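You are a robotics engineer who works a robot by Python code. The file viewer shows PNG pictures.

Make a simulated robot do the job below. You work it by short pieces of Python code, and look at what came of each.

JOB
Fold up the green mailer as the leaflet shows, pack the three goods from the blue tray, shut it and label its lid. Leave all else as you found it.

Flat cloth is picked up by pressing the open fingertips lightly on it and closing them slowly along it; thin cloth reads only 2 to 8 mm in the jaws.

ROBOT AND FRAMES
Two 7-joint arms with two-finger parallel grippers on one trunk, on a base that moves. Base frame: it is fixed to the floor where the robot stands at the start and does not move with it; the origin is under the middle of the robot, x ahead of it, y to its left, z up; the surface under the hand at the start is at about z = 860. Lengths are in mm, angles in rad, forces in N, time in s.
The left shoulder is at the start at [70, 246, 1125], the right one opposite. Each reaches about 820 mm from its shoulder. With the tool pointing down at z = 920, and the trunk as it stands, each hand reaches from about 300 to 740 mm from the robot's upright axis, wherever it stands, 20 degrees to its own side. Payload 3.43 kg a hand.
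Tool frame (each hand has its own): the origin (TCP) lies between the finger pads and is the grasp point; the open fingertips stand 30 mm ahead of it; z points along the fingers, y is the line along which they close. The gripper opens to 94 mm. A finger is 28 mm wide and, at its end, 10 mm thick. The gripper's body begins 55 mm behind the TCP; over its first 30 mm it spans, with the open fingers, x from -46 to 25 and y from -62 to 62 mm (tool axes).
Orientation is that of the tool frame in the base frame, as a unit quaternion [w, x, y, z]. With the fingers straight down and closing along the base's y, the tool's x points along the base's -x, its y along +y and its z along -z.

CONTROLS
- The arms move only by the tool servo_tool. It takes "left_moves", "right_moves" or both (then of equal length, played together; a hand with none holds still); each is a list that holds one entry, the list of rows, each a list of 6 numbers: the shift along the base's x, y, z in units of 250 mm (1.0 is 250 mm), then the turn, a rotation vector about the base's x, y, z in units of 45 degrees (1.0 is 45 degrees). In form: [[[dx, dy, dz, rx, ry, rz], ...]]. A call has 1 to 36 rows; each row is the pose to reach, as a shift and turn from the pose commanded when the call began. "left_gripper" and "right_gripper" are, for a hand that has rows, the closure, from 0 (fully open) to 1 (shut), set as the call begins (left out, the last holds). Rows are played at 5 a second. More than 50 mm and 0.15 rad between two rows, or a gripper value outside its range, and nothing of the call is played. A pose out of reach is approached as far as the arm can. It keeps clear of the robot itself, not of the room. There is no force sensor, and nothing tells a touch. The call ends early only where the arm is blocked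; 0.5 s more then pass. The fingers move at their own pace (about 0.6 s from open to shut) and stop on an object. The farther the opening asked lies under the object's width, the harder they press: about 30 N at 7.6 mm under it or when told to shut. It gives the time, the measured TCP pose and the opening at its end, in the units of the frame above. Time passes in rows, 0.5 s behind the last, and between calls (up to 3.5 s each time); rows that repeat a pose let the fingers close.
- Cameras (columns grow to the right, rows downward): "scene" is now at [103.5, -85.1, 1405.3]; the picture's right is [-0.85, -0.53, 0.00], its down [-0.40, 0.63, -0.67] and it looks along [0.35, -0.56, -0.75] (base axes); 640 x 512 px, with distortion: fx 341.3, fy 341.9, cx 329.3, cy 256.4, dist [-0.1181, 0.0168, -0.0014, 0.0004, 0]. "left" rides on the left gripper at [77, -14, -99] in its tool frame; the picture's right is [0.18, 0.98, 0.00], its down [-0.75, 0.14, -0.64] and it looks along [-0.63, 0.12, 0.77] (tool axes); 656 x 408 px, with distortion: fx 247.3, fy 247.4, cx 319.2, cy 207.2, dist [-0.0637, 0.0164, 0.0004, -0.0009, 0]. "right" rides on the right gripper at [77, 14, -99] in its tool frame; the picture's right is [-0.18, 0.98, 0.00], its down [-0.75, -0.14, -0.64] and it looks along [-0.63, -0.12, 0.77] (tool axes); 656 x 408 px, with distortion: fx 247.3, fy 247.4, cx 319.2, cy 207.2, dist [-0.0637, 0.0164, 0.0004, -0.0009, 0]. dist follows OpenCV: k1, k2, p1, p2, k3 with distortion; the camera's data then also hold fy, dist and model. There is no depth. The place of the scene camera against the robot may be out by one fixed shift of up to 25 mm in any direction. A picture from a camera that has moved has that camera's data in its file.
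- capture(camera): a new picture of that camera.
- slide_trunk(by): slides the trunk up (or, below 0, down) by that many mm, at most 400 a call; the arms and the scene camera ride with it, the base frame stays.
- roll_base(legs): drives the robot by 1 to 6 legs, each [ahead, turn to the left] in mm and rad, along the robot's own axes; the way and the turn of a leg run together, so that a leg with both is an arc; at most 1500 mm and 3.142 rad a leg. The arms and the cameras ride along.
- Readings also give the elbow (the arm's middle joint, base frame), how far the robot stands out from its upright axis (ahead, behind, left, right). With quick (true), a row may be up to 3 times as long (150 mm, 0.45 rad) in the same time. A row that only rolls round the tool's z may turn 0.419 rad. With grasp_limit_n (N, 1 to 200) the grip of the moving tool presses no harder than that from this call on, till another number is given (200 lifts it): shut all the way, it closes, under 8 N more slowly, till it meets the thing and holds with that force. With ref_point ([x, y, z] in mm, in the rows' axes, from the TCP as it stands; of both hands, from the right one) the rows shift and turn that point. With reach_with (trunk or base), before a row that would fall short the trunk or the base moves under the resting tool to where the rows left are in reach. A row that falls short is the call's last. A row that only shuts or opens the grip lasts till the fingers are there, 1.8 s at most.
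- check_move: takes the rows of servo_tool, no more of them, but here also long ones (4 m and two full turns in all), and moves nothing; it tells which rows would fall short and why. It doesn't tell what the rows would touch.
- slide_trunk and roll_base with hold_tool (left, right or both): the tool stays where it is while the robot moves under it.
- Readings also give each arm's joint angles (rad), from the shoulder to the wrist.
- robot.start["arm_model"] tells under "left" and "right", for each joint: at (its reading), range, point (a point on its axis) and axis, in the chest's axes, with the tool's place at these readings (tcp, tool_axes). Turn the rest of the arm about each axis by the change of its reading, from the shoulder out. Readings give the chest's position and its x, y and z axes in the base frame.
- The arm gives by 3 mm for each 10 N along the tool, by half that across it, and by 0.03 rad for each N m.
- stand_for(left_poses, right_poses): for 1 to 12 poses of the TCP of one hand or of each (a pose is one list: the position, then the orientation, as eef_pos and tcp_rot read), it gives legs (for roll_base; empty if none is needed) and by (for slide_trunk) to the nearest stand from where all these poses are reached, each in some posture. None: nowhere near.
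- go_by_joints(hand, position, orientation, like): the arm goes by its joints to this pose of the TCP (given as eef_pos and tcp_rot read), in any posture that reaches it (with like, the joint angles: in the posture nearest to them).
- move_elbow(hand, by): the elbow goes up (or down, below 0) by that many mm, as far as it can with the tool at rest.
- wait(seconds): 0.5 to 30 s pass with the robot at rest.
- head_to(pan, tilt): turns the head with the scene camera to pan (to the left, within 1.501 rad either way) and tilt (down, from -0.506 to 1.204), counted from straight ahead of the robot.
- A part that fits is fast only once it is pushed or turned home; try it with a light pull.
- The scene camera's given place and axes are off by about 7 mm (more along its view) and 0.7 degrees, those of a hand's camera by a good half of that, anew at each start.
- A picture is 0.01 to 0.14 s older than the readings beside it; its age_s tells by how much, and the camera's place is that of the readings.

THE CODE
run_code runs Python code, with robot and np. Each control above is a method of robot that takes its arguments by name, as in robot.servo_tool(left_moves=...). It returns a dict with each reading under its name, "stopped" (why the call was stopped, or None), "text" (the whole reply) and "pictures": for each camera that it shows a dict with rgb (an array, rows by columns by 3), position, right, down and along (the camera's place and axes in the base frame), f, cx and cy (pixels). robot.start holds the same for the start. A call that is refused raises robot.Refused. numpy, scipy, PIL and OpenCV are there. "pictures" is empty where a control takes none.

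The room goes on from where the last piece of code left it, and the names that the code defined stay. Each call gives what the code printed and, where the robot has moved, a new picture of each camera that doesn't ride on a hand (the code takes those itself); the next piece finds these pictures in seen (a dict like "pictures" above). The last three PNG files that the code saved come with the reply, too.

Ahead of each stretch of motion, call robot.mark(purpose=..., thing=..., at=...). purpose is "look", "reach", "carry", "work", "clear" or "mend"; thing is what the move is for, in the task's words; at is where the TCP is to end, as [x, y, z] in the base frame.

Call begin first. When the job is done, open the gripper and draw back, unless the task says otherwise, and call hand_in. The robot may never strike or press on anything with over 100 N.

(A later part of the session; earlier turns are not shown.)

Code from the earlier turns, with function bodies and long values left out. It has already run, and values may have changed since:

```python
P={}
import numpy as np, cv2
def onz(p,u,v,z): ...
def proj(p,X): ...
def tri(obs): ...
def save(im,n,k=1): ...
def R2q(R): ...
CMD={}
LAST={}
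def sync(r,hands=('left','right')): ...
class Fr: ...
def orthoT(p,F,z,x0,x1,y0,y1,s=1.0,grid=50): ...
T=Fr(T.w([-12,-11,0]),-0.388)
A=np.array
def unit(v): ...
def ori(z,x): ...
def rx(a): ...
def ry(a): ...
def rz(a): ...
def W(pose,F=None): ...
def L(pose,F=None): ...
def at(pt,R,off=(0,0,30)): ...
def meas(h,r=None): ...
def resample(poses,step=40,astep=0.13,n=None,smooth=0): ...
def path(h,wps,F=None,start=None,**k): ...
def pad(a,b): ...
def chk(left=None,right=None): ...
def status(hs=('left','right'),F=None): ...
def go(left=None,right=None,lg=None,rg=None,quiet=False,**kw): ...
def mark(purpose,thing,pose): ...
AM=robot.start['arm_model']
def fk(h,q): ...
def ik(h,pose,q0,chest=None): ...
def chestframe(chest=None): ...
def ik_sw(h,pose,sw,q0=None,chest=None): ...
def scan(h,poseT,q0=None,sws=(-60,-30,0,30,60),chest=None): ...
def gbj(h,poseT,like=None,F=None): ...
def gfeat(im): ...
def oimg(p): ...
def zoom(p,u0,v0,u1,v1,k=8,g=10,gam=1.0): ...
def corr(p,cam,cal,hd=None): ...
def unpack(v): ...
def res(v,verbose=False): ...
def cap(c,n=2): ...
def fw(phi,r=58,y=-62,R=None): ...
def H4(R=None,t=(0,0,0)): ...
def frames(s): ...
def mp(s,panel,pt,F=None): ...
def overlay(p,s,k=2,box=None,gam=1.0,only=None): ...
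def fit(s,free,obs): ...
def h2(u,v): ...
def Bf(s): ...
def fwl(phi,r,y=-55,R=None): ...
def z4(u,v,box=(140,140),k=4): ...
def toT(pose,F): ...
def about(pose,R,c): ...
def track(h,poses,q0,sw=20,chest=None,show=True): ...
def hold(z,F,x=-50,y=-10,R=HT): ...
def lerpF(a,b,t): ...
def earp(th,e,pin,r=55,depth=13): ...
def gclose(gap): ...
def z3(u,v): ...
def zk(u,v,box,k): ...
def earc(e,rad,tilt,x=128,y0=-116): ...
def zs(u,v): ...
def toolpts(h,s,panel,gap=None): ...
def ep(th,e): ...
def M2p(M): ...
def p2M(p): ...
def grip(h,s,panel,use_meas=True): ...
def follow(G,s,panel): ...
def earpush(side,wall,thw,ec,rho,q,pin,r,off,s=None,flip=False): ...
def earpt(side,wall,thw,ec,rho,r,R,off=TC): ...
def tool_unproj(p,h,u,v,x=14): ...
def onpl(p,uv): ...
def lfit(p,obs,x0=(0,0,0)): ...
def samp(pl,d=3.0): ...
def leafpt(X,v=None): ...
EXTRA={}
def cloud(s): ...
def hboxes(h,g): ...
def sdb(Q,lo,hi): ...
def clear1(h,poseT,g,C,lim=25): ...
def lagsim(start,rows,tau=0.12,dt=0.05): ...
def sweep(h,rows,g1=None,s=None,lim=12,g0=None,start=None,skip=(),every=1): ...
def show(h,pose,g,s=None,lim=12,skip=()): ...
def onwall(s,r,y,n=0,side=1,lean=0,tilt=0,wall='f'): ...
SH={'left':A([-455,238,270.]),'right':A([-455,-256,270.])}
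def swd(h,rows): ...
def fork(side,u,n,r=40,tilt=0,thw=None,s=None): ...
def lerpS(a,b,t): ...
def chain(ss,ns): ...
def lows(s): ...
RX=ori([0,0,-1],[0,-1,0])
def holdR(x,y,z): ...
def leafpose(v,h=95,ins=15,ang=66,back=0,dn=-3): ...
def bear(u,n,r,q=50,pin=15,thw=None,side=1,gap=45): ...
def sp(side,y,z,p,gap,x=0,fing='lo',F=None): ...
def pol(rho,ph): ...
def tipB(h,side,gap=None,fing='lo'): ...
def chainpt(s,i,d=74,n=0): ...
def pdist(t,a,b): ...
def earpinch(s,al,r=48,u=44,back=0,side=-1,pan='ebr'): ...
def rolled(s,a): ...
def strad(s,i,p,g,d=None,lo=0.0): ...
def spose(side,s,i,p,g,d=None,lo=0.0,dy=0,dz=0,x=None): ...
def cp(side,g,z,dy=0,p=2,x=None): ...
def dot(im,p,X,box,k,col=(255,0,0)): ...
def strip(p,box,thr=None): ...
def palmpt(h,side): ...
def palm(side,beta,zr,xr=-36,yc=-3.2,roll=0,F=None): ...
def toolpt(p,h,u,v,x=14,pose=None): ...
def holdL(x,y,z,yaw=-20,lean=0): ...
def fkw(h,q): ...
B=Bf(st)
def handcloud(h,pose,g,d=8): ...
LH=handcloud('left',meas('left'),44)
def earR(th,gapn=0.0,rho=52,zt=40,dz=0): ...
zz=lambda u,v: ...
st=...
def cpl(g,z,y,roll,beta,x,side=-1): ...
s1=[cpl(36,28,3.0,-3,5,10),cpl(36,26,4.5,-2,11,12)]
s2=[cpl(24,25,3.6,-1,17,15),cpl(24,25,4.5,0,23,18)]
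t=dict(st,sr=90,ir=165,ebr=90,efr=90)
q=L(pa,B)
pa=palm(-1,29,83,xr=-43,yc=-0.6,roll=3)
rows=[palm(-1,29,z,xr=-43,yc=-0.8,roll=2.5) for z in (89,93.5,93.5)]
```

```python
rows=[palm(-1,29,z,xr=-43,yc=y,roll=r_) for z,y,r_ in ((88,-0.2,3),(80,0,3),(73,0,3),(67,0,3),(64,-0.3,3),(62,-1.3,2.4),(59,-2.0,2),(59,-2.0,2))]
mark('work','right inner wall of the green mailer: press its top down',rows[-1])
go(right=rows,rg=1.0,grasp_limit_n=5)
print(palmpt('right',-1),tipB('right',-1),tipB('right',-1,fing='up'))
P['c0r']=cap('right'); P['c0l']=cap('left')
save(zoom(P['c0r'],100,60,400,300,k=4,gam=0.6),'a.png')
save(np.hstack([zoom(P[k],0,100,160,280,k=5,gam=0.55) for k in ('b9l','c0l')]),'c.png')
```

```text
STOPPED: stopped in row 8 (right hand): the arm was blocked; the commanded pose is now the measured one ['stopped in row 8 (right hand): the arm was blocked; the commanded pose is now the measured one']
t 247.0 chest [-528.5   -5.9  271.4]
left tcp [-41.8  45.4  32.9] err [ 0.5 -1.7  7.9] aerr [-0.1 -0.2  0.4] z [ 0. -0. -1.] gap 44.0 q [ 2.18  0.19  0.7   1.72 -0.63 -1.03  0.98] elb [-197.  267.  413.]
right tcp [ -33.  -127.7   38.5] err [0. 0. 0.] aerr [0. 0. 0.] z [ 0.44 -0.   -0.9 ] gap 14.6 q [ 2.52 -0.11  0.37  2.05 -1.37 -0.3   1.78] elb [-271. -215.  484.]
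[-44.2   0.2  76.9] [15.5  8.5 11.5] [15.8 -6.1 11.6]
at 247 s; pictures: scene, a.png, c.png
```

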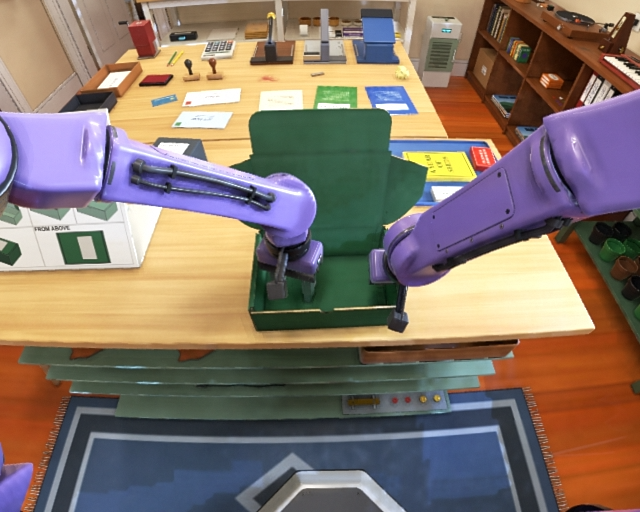

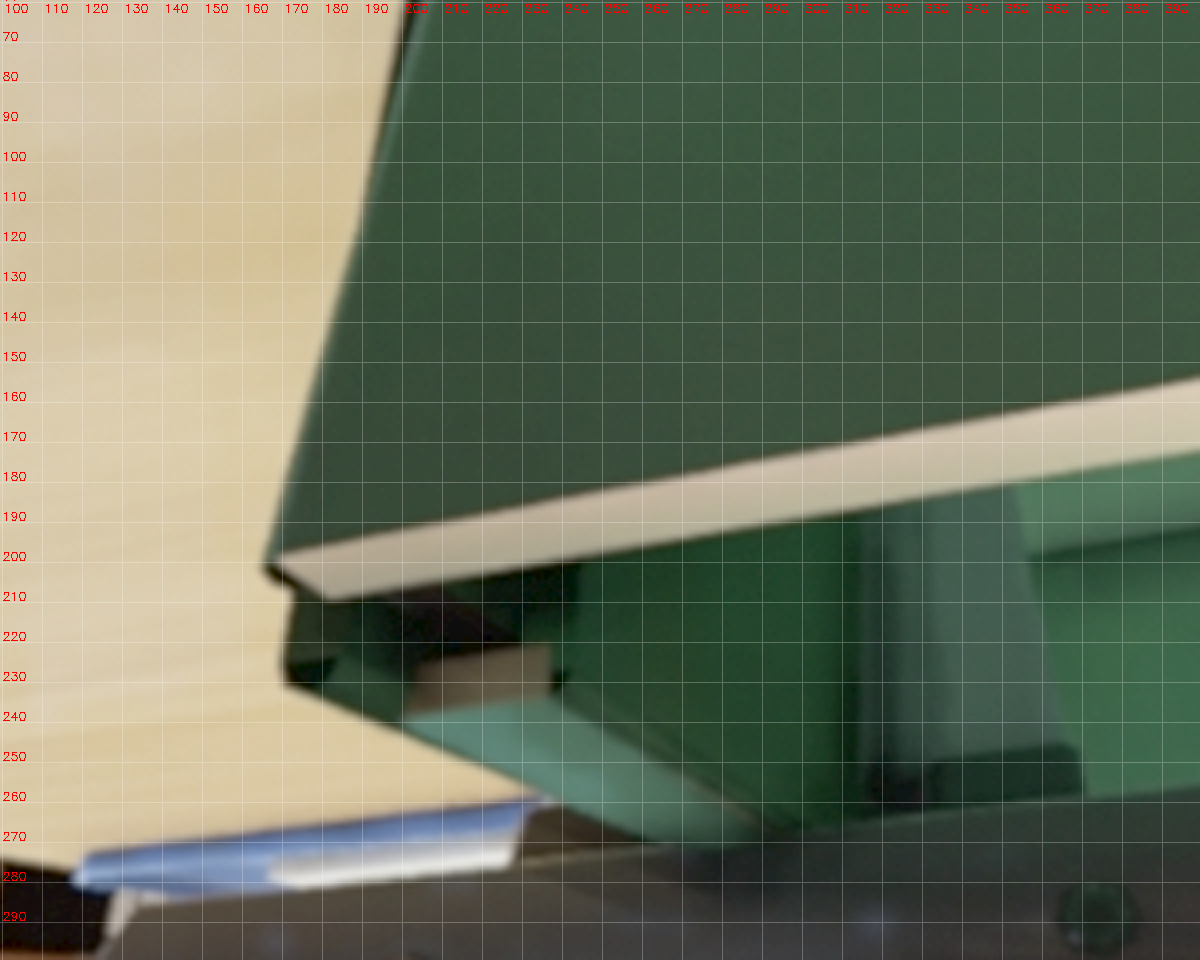

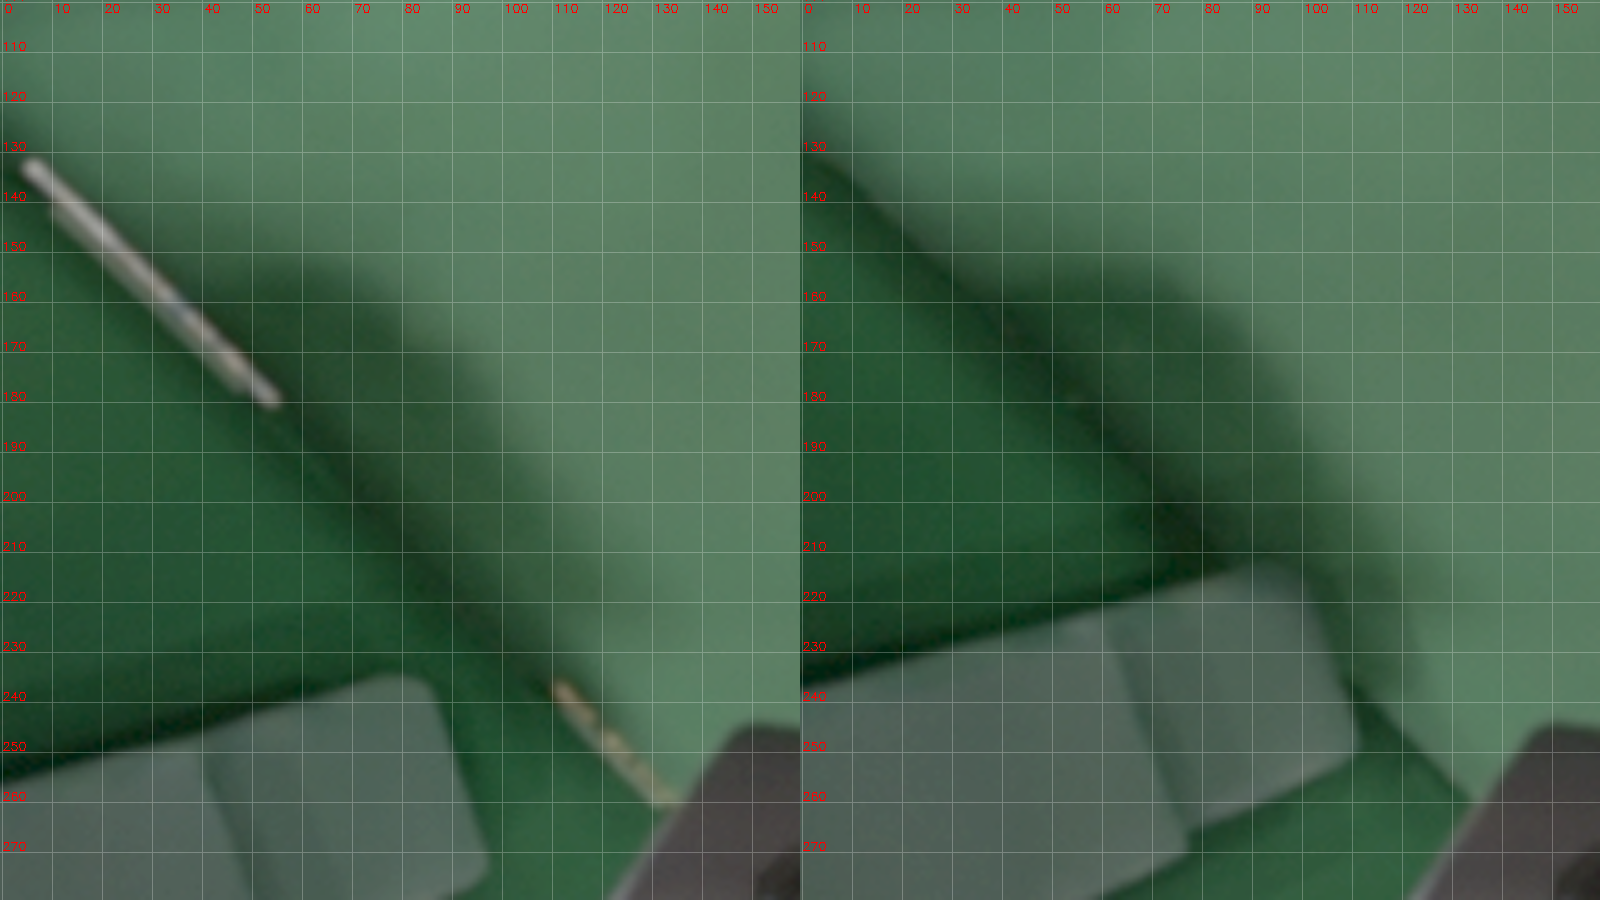

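```python
st.update(sr=90,ir=180,ebr=90,efr=90)
save(zoom(P['b4s'],380,130,530,220,k=9,g=10),'a.png')
save(zoom(P['a5r'],470,0,656,150,k=7,g=10),'b.png')
pt=T.w(A([320,-330,20.]))
for k,p in P.items():
    if k[-1] in 'rl' and isinstance(p,dict) and 'rgb' in p:
        uv=proj(p,pt)
        if np.isfinite(uv).all() and 0<uv[0]<656 and 0<uv[1]<260: print(k,uv.round(),T.l(p['position']).round())
print(LAST['_text'])
```

```text
floor [194.  95.] [-475.  356.  534.]
f1r [228. 259.] [-211.  -36.  123.]
n1l [67. 35.] [  2. 235. 128.]
n2l [168. 168.] [-27. 115. 136.]
o2l [ 80. 192.] [-133.  282.  193.]
o5l [ 46. 208.] [-136.  262.  201.]
o6l [134. 176.] [-137.  306.  171.]
o7l [272. 164.] [-137.  339.  129.]
o8l [118. 230.] [-127.   90.  218.]
o9l [273. 164.] [-134.  326.  160.]
p1l [264. 164.] [-128.  319.  111.]
p3l [264. 158.] [-131.  357.  120.]
q1l [154. 206.] [-108.  155.  180.]
q10l [ 13. 248.] [-137.   92.   94.]
q11l [ 11. 252.] [-139.   93.   95.]
a0l [ 11. 252.] [-139.   93.   95.]
a1l [ 12. 252.] [-138.   94.   93.]
a2l [ 11. 256.] [-138.   94.   91.]
a3l [ 17. 233.] [-141.   93.   86.]
a4l [  9. 224.] [-140.   91.   87.]
a5l [ 17. 249.] [-136.   92.  134.]
time_s: 247.0
left_eef_pos: [340.2, -542.8, 892.9]
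left_tcp_rot: [0.002, 0.354, 0.935, -0.001]
left_finger_gap: 44.0
left_joint angles: [2.183, 0.194, 0.702, 1.719, -0.634, -1.035, 0.977]
left_elbow: [280.5, -278.9, 1273.5]
right_eef_pos: [282.9, -706.4, 898.5]
right_tcp_rot: [0.222, 0.195, 0.954, -0.043]
right_finger_gap: 14.6
right_joint angles: [2.522, -0.113, 0.367, 2.049, -1.37, -0.298, 1.778]
right_elbow: [29.4, -696.8, 1343.7]
right joints allow a turn about the tool's z of: [0.524, -4.887]
trunk travel left (down, up): [-707.0, 133.0]
robot x, y, heading: [-127.1, -410.7, -0.421]
stands out: [536.0, 272.0, 352.0, 309.0]
chest position: [-129.7, -406.2, 1131.4]
chest axes: [[0.9133, -0.4074, 0.0039], [0.4074, 0.9133, 0.0005], [-0.0037, 0.0011, 1.0]]
head pan, tilt: [-0.002, 0.901]
stopped in row 8 (right hand): the arm was blocked; the commanded pose is now the measured one
at 247 s; pictures: a.png, b.png
```

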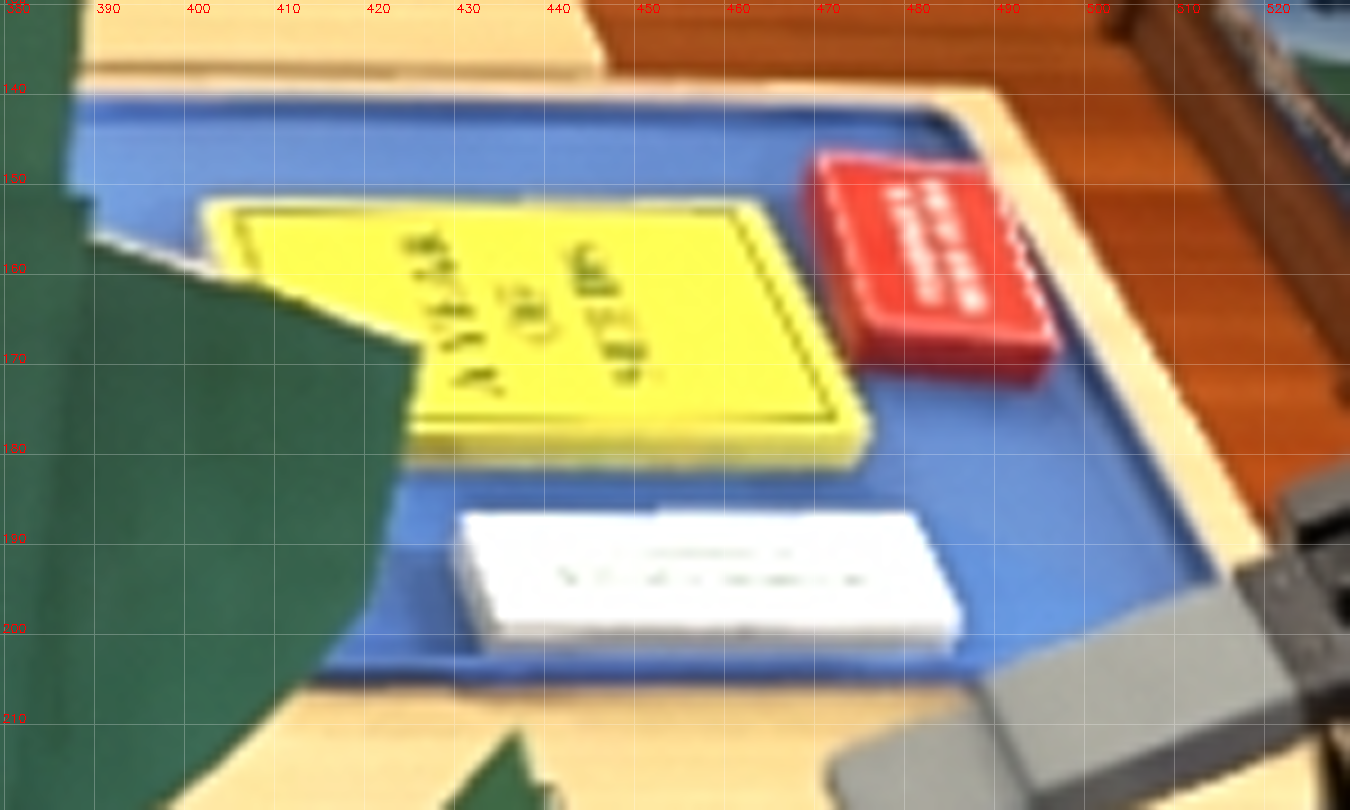

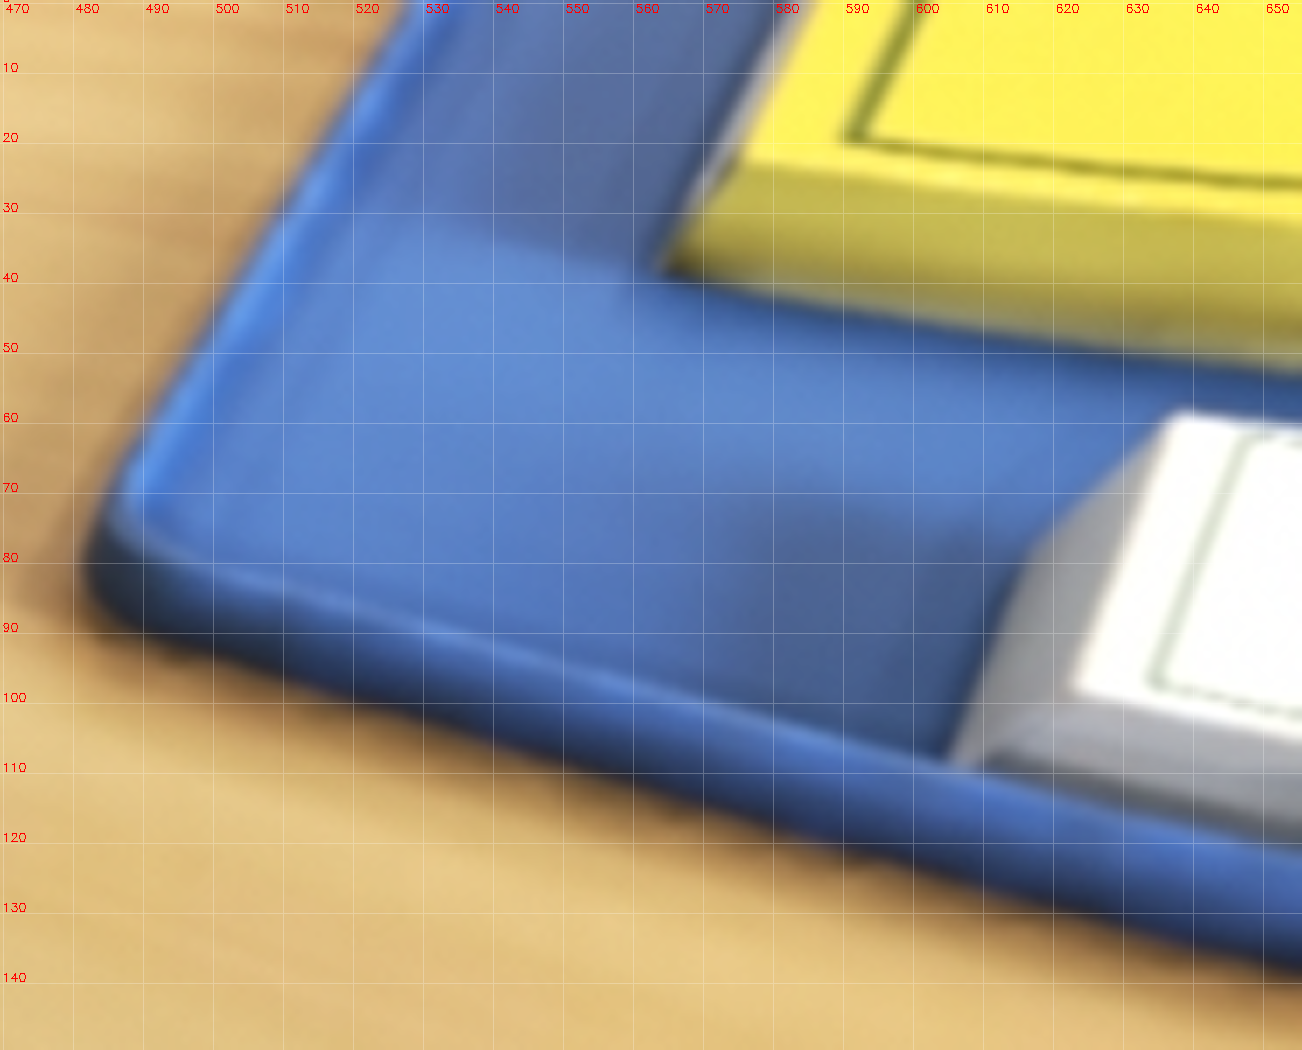

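```python
ps,pr=P['b4s'],P['a5r']
def onT(p,u,v,z): return T.l(onz(p,u,v,860+z))
def vh(p,bot,top,z0):
    b=onT(p,*bot,z0); hs=np.arange(z0,z0+60,0.25); e=[np.linalg.norm(proj(p,T.w(A([b[0],b[1],h])))-top) for h in hs]; return b.round(1),hs[int(np.argmin(e))],round(min(e),2)
for z0 in (3,5):
    print('floor z',z0)
    print(' book NL',vh(pr,(563.5,38.5),(575.5,22.5),z0),' NR',vh(ps,(474.5,181.7),(476.5,177.7),z0))
    print(' white FL',vh(pr,(616,78),(636.5,58.3),z0),' red NR',vh(ps,(494.3,172.6),(497.3,168),z0))
print('white FL tri',T.l(tri([(pr,636.5,58.3),(ps,430.5,186.3)])[0]).round(1),'white NL',T.l(tri([(pr,622.5,98.3),(ps,434.3,199)])[0]).round(1))
for z in (18,22):
    print('book top',z,[onT(ps,*q,z).round(1)[:2] for q in ((402,151.7),(463.5,152),(476.5,177.7))],onT(pr,575.5,22.5,z).round(1))
for z in (22,26):
    print('white top',z,[onT(ps,*q,z).round(1)[:2] for q in ((430.5,186.3),(481.3,186.6),(486.7,199),(434.3,199))])
    print('red top',z,[onT(ps,*q,z).round(1)[:2] for q in ((470,146.3),(488.5,147.5),(497.3,168),(476.3,166))])
print('tray NL',vh(pr,(490,92),(497,81),1))
for z in (12,):
    print('tray',[onT(ps,*q,z).round(1)[:2] for q in ((390,140.5),(483,141),(487,144),(515,193),(420,203.5),(488,203.5))],[onT(pr,*q,z).round(1)[:2] for q in ((529,0),(489,68),(510,84),(650,120))])
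print('table', [onT(ps,*q,1).round(1)[:2] for q in ((490.5,139.5),(520,188),(390,137.5),(446,137.8),(592,330))])
save(P['floor']['rgb'],'a.png',2)
```

```text
floor z 3
 book NL (array([ 264. , -228.7,    3. ]), np.float64(15.75), np.float64(0.59))  NR (array([ 269.7, -398.5,    3. ]), np.float64(16.25), np.float64(0.37))
 white FL (array([ 228.2, -271.3,    3. ]), np.float64(17.5), np.float64(0.51))  red NR (array([ 306.7, -466.1,    3. ]), np.float64(19.25), np.float64(0.9))
floor z 5
 book NL (array([ 260.3, -228.4,    5. ]), np.float64(17.5), np.float64(0.57))  NR (array([ 267.2, -397. ,    5. ]), np.float64(18.25), np.float64(0.37))
 white FL (array([ 224.9, -270.4,    5. ]), np.float64(19.25), np.float64(0.56))  red NR (array([ 304.2, -464.3,    5. ]), np.float64(21.0), np.float64(0.89))
white FL tri [ 248.1 -276.9    6.9] white NL [ 205.4 -277.3    4.6]
book top 18 [array([ 377. , -228.7]), array([ 376.1, -398. ]), array([ 266.8, -397.8])] [ 259.  -228.6   18. ]
book top 22 [array([ 371.1, -226.9]), array([ 370.2, -394.9]), array([ 261.8, -394.7])] [ 250.9 -227.8   22. ]
white top 22 [array([ 230.4, -269.5]), array([ 228.2, -395.6]), array([ 184.1, -393.8]), array([ 185.9, -267.8])]
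red top 22 [array([ 397.4, -422.2]), array([ 392.9, -474.6]), array([ 301.3, -465.1]), array([ 309.1, -410.3])]
white top 26 [array([ 225.6, -267.5]), array([ 223.4, -392.6]), array([ 179.7, -390.7]), array([ 181.5, -265.7])]
red top 26 [array([ 391.4, -419. ]), array([ 386.9, -470.9]), array([ 296. , -461.5]), array([ 303.7, -407.1])]
tray NL (array([ 179. , -197.7,    1. ]), np.float64(11.75), np.float64(1.18))
tray [array([ 439.7, -207.6]), array([ 440.1, -478.9]), array([ 425.2, -485.6]), array([ 216.1, -483.1]), array([ 182.5, -235.6]), array([ 179.6, -399.1])] [array([ 294.5, -188.4]), array([ 190.4, -188.5]), array([ 179.2, -207.7]), array([ 180.7, -290.2])]
table [array([ 466. , -515.6]), array([ 247.6, -515.1]), array([ 472.4, -214.4]), array([ 471.6, -379.9]), array([-148.3, -501.6])]
at 247 s; pictures: a.png
```

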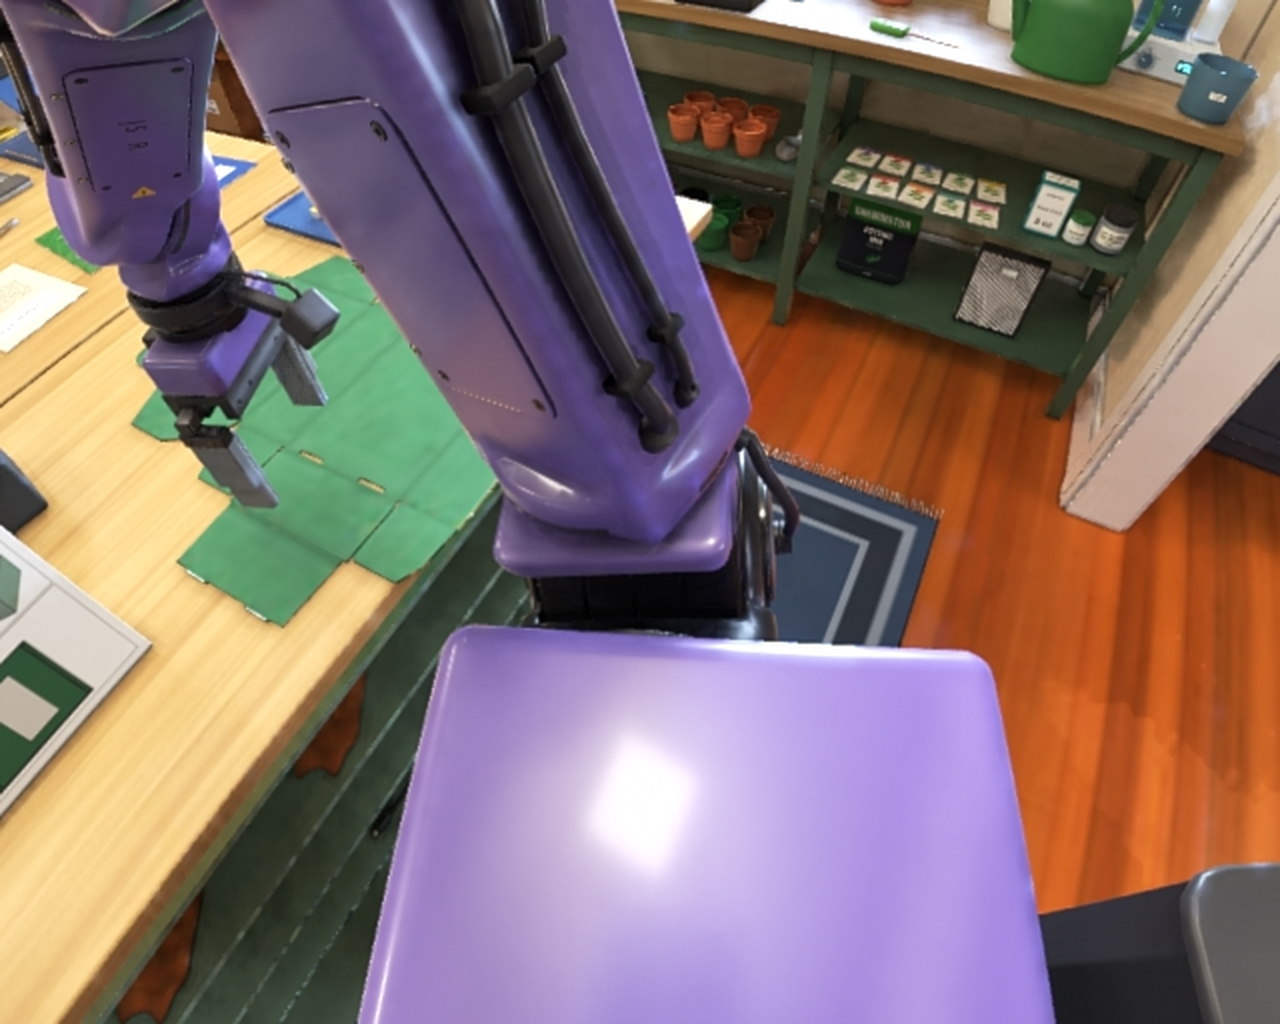

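```python
ps=P['b4s']
print('cam',T.l(ps['position']).round(), 'axis',T.l(A(LAST['robot x, y, heading'][:2]+[0])).round(1), 'T yaw',np.degrees(np.arctan2(*(T.w([1,0,0])-T.w([0,0,0]))[[1,0]])), np.degrees(LAST['robot x, y, heading'][2]))
save(zoom(ps,180,330,480,512,k=5,g=10,gam=0.8),'a.png')
for z in (150,250,350,450):
    print(z,[T.l(onz(ps,u,v,z)).round()[:2] for u,v in ((295,470),(362,470),(258,511),(406,511))])
for z in (0,60,120,200):
    print('shelf',z,[T.l(onz(ps,u,v,z)).round()[:2] for u,v in ((118,415),(330,417),(447,412))])
print([k for k in P if k[-1] not in 'lr' ][:60])
print(robot.start['text'][:1500])
```

```text
cam [-384.   -1.  539.] axis [-524.4   -9.1 -860. ] T yaw -22.230762451073776 -24.121523175007656
150 [array([-266.,   97.]), array([-274., -119.]), array([-382.,  211.]), array([-402., -245.])]
250 [array([-275.,   89.]), array([-283., -110.]), array([-382.,  194.]), array([-400., -225.])]
350 [array([-285.,   82.]), array([-292., -100.]), array([-382.,  177.]), array([-399., -206.])]
450 [array([-294.,   74.]), array([-301.,  -91.]), array([-382.,  160.]), array([-397., -186.])]
shelf 0 [array([-55., 830.]), array([-67., -26.]), array([ -76., -491.])]
shelf 60 [array([-69., 794.]), array([-81., -25.]), array([ -89., -470.])]
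shelf 120 [array([-83., 759.]), array([-94., -24.]), array([-102., -449.])]
shelf 200 [array([-102.,  711.]), array([-112.,  -22.]), array([-120., -421.])]
['scene', 'left', 'right', 'leaf', 'leaf2', 'right2', 'front', 'l1', 'r1', 'l2', 'l3', 'r2', 's2', 'l4', 'f1s', 'f2s', 'f3s', 'f4s', 'f5s', 'f6s', 'f7s', 'g1s', 'g2s', 'g3s', 'g5s', 'g6s', 'g7s', 'g8s', 'g9s', 'h1s', 'h2s', 'h3s', 'h4s', 'i1s', 'i2s', 'i3s', 'i5s', 'j1s', 'k0s', 'k1s', 'k2s', 'k3s', 'k4s', 'k5s', 'k6s', 'k8s', 'k10s', 'm2s', 'n1s', 'n2s', 'o1s', 'o2s', 'o5s', 'o6s', 'o7s', 'o8s', 'o9s', 'p1s', 'p2s', 'p3s']
time_s: 0.0
left_eef_pos: [567.2, -57.3, 1068.4]
left_tcp_rot: [0.0, 0.0, 1.0, 0.0]
left_finger_gap: 94.0
left_joint angles: [2.244, -0.316, 0.597, 0.822, 0.234, -1.703, 1.175]
left_elbow: [295.4, 140.3, 1277.8]
right_eef_pos: [369.2, -401.8, 1021.7]
right_tcp_rot: [0.0, 0.0, 1.0, 0.0]
right_finger_gap: 94.3
right_joint angles: [2.95, -0.061, -0.531, 2.166, 0.461, -0.99, -0.382]
right_elbow: [148.5, -245.5, 1405.8]
trunk travel left (down, up): [-705.0, 135.0]
robot x, y, heading: [-1.2, 3.1, 0.006]
stands out: [624.0, 272.0, 315.0, 464.0]
chest position: [0.2, -0.6, 1130.5]
chest axes: [[1.0, 0.0, 0.0], [0.0, 1.0, -0.0001], [0.0, 0.0001, 1.0]]
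head pan, tilt: [-1.011, 0.843]
at 247 s; pictures: a.png
```

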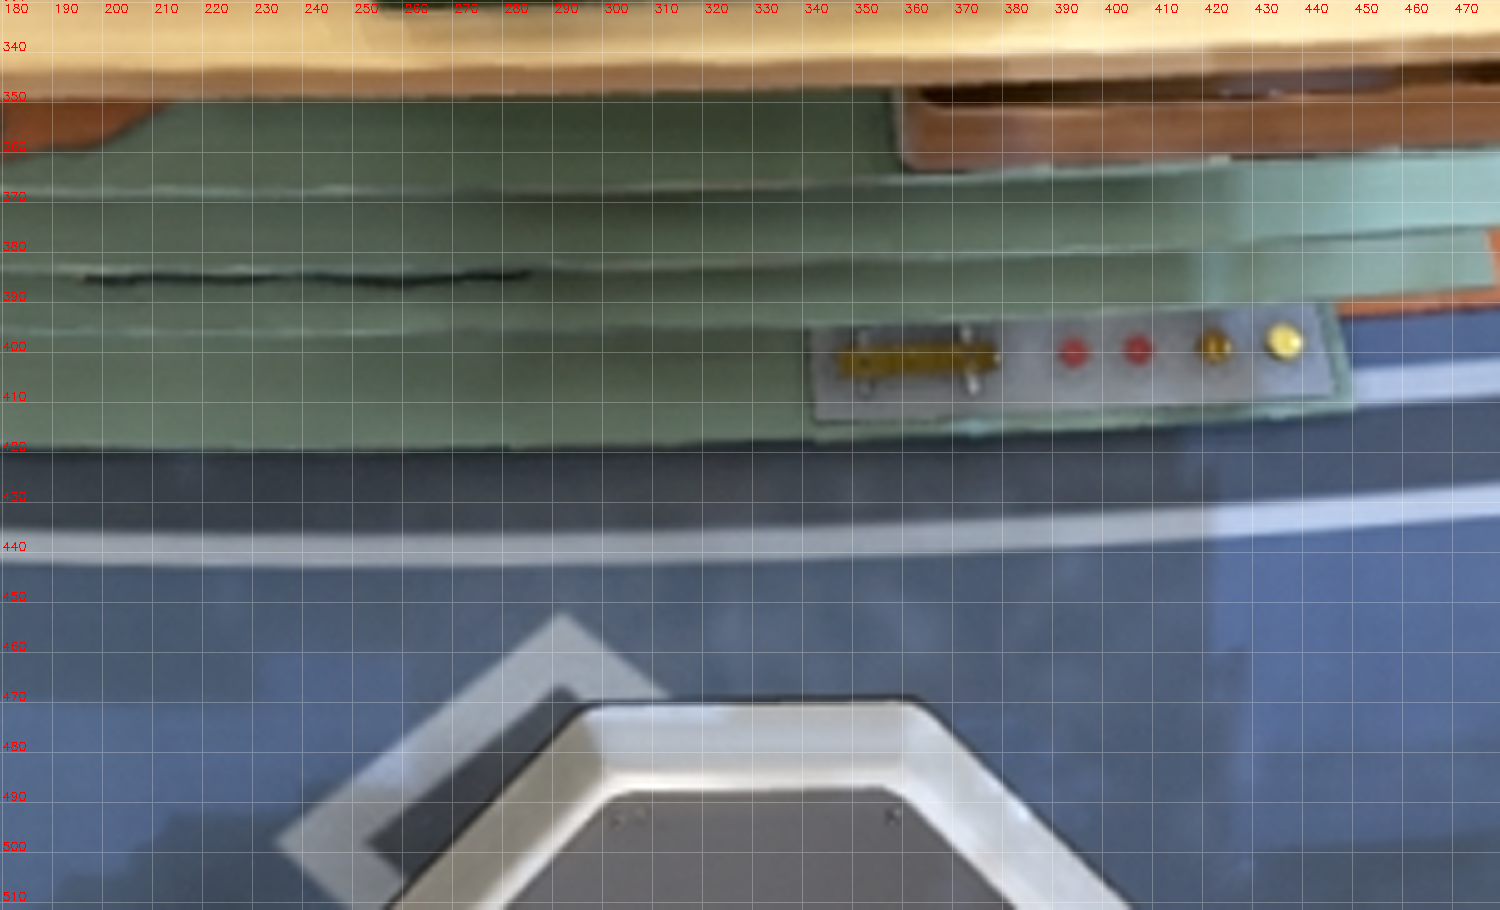

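```python
RS=ori([0,0,-1],[-1,0,0])
AX0=A([-524.4,-9.1,0]); H0=-1.9; AH,TN=76,22
th=np.radians(TN); d=rz(H0).apply([AH*np.sin(th)/th,AH*(1-np.cos(th))/th,0]); AX1=AX0+d; print(AX1)
def premove(pT): return (AX0+rz(-TN).apply(pT[0]-AX1),rz(-TN)*pT[1])
def postmove(pT): return (AX1+rz(TN).apply(pT[0]-AX0),rz(TN)*pT[1])
tgtR=(A([170,-340,140.]),RX); pR=premove(tgtR); print('pre',pR[0].round(),swd('right',[W(pR)]))
c=L(CMD['right'],B); Rc_=c[1]
wr=[CMD['right'],W((c[0]+[-3,0,10],Rc_),B),palm(-1,20,125,xr=-40,yc=0),palm(-1,10,180,xr=-40,yc=0)]
r1=[wr[1]]+resample(wr[1:],step=38,astep=0.13)
mid=W((A([-50,-260,165.]),rz(25)*RS))
r2=resample([r1[-1],palm(-1,6,196,xr=-40,yc=14),mid,W(pR)],step=44,astep=0.145,smooth=1)
rr=r1+r2
cl=L(CMD['left'],B); tL=(A([-175,150,175.]),rz(-15)*RS)
rl=[W((cl[0]+[0,0,dz],cl[1]),B) for dz in (12,50,92,125)]; rl+=resample([rl[-1],W((cl[0]+[-25,15,146],cl[1]),B),W(tL)],step=40,smooth=1)
print(len(rr),len(rl),'L post',postmove(tL)[0].round())
sweep('right',rr,58,lim=14); sweep('left',rl,44,lim=14); chk(left=rl,right=rr); print(swd('right',rr),swd('left',rl))
```

```text
[-449.8167026     2.84630872    0.        ]
pre [ -78. -559.  140.] [487]
15 9 L post [-185.  281.  175.]
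right 15 rows: body/sr -0.9[0.2], body/gr -0.9[0.2], body/ir -0.8[0.2], f+/ir 0.4[0.2], f+/gr 0.7[0.2], body/efr 2.0[0.2], f+/ebr 3.8[0.2], f+/efr 4.4[0.2], f+/base 4.5[0.2], f-/table 5.5[0.2], f+/table 5.6[0.2], f+/sr 5.8[0.2], f-/gr 7.7[0.2], cam/f 7.7[0.2], f-/sr 7.7[0.2], cam/sr 8.2[0.2], f-/base 9.1[0.2], f-/efr 9.8[0.2], cam/efr 9.8[0.2], f-/ebr 10.3[0.2], cam/gr 11.0[0.2], cam/ir 11.0[0.2], f-/ir 13.2[0.2]
left 9 rows: f+/base -4.8[0.2], f+/table -4.7[0.2], f-/table -4.7[0.2], f-/base -4.5[0.2], body/sl 1.8[0.2], body/gl 1.8[0.2], body/il 1.8[0.2], body/ebl 10.3[0.2], body/efl 13.8[0.2]
every row is in reach
[362, 376, 389, 404, 408, 408, 409, 408, 410, 415, 423, 434, 449, 466, 487] [456, 454, 456, 460, 434, 402, 370, 339, 308]
at 247 s; pictures: scene
```

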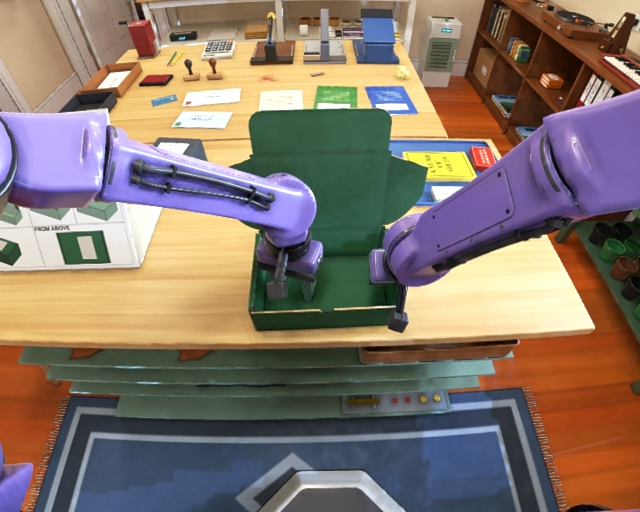

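```python
sweep('right',rr[2:],58,g0=58,start=rr[1],lim=22); sweep('left',rl[2:],44,start=rl[1],lim=22)
mark('clear','green mailer',rr[-1])
go(left=[CMD['left']]*2+rl,right=rr,rg=gclose(58),grasp_limit_n=200)
P['c1s']=cap('scene')
save(overlay(P['c1s'],st,k=5,box=(210,100,450,345),gam=0.7),'a.png')
save(zoom(P['c1s'],230,200,420,340,k=7,g=0,gam=0.6),'b.png')
```

```text
right 13 rows: f+/ir 21.2[2.8], f+/gr 21.2[2.8]
left 7 rows: f+/gl 20.0[0.2], f+/il 20.0[0.2]
t 251.4 chest [-525.8   -7.1  272.2]
left tcp [-170.7  149.   182.1] err [ 4.3 -1.   7.1] aerr [-0.1 -0.6  0.4] z [ 0.01 -0.   -1.  ] gap 44.1 q [ 2.8   0.75  0.68  2.32 -0.47 -1.41  1.22] elb [-344.  417.  470.]
right tcp [ -70.8 -558.5  134.3] err [ 7.3  0.7 -5.7] aerr [ 1.5 -0.9 -0.1] z [ 0.02  0.03 -1.  ] gap 57.5 q [ 2.63  1.32  0.45  1.49 -0.74 -1.83 -0.62] elb [-407. -532.  327.]
at 251 s; pictures: scene, a.png, b.png
```

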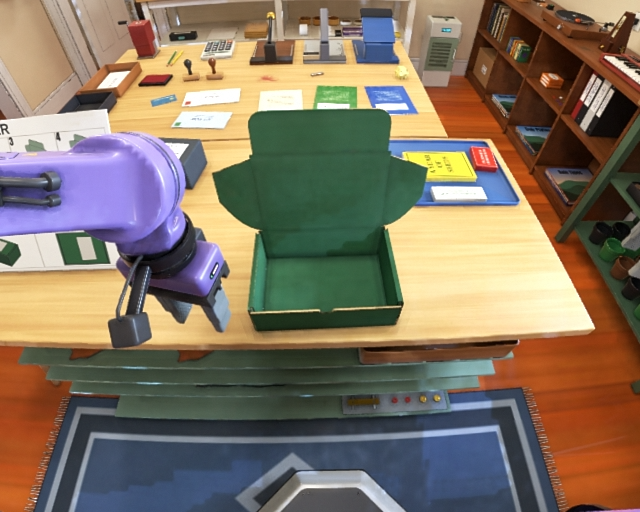

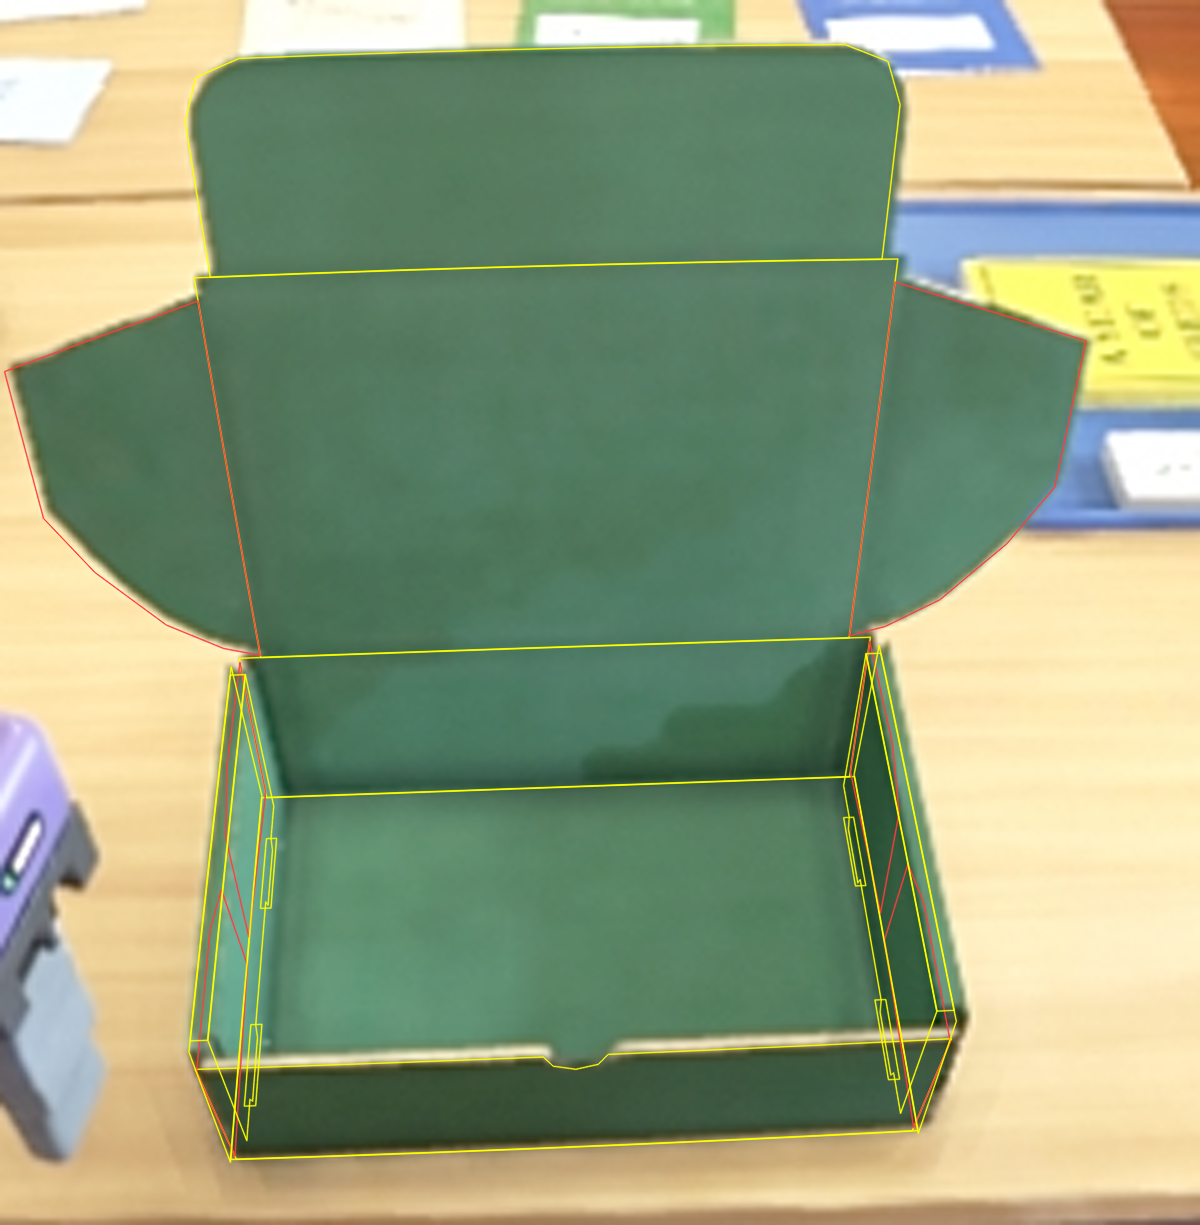

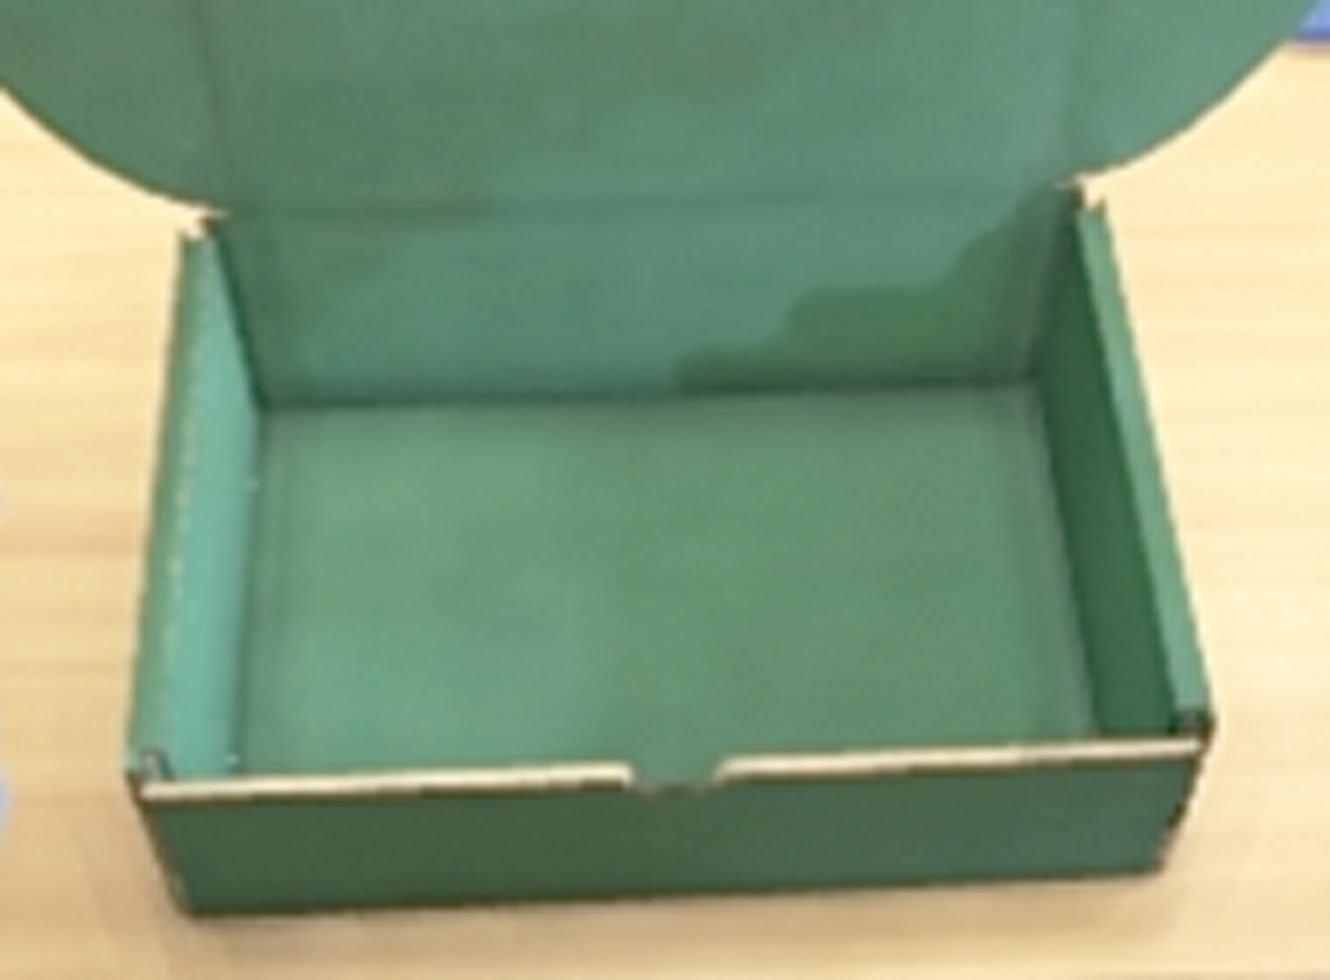

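```python
mark('reach','the three goods in the blue tray',W(tgtR))
r=robot.roll_base(legs=[[AH,float(np.radians(TN))]]); LAST.update(r); print(r['stopped'],r['robot x, y, heading'],r['time_s'])
r=robot.head_to(pan=-0.62,tilt=0.86); LAST.update(r)
sync(r,['left','right']); status()
print('axis',T.l(A(LAST['robot x, y, heading'][:2]+[0])).round(1), np.degrees(LAST['robot x, y, heading'][2])+22.23)
cc,CC=chestframe()
for h in SH: SH[h]=T.l(CC@A(AM[h]['point'][1])+cc)
print(SH)
P['c2s']=cap('scene'); P['c2r']=cap('right')
save(overlay(P['c2s'],st,k=2),'a.png'); save(zoom(P['c2r'],0,0,656,408,k=2,g=50),'b.png')
```

```text
None [-51.3, -428.0, -0.035] 253.4
left tcp [-178.3  282.4  190.5] err [0. 0. 0.] aerr [0. 0. 0.] z [ 0.01  0.   -1.  ] gap 44.1 q [ 2.83  0.75  0.68  2.31 -0.44 -1.43  1.21] elb [-445.  467.  474.]
right tcp [ 179.4 -337.4  143.9] err [0. 0. 0.] aerr [0. 0. 0.] z [ 0.    0.03 -1.  ] gap 57.5 q [ 2.66  1.31  0.45  1.49 -0.73 -1.85 -0.6 ] elb [-143. -438.  330.]
axis [-447.6    3.6 -860. ] 20.224647717042117
{'left': array([-467.68612027,  259.97209728,  267.5415011 ]), 'right': array([-298.54733213, -202.67984622,  267.44393954])}
at 255 s; pictures: scene, a.png, b.png
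```

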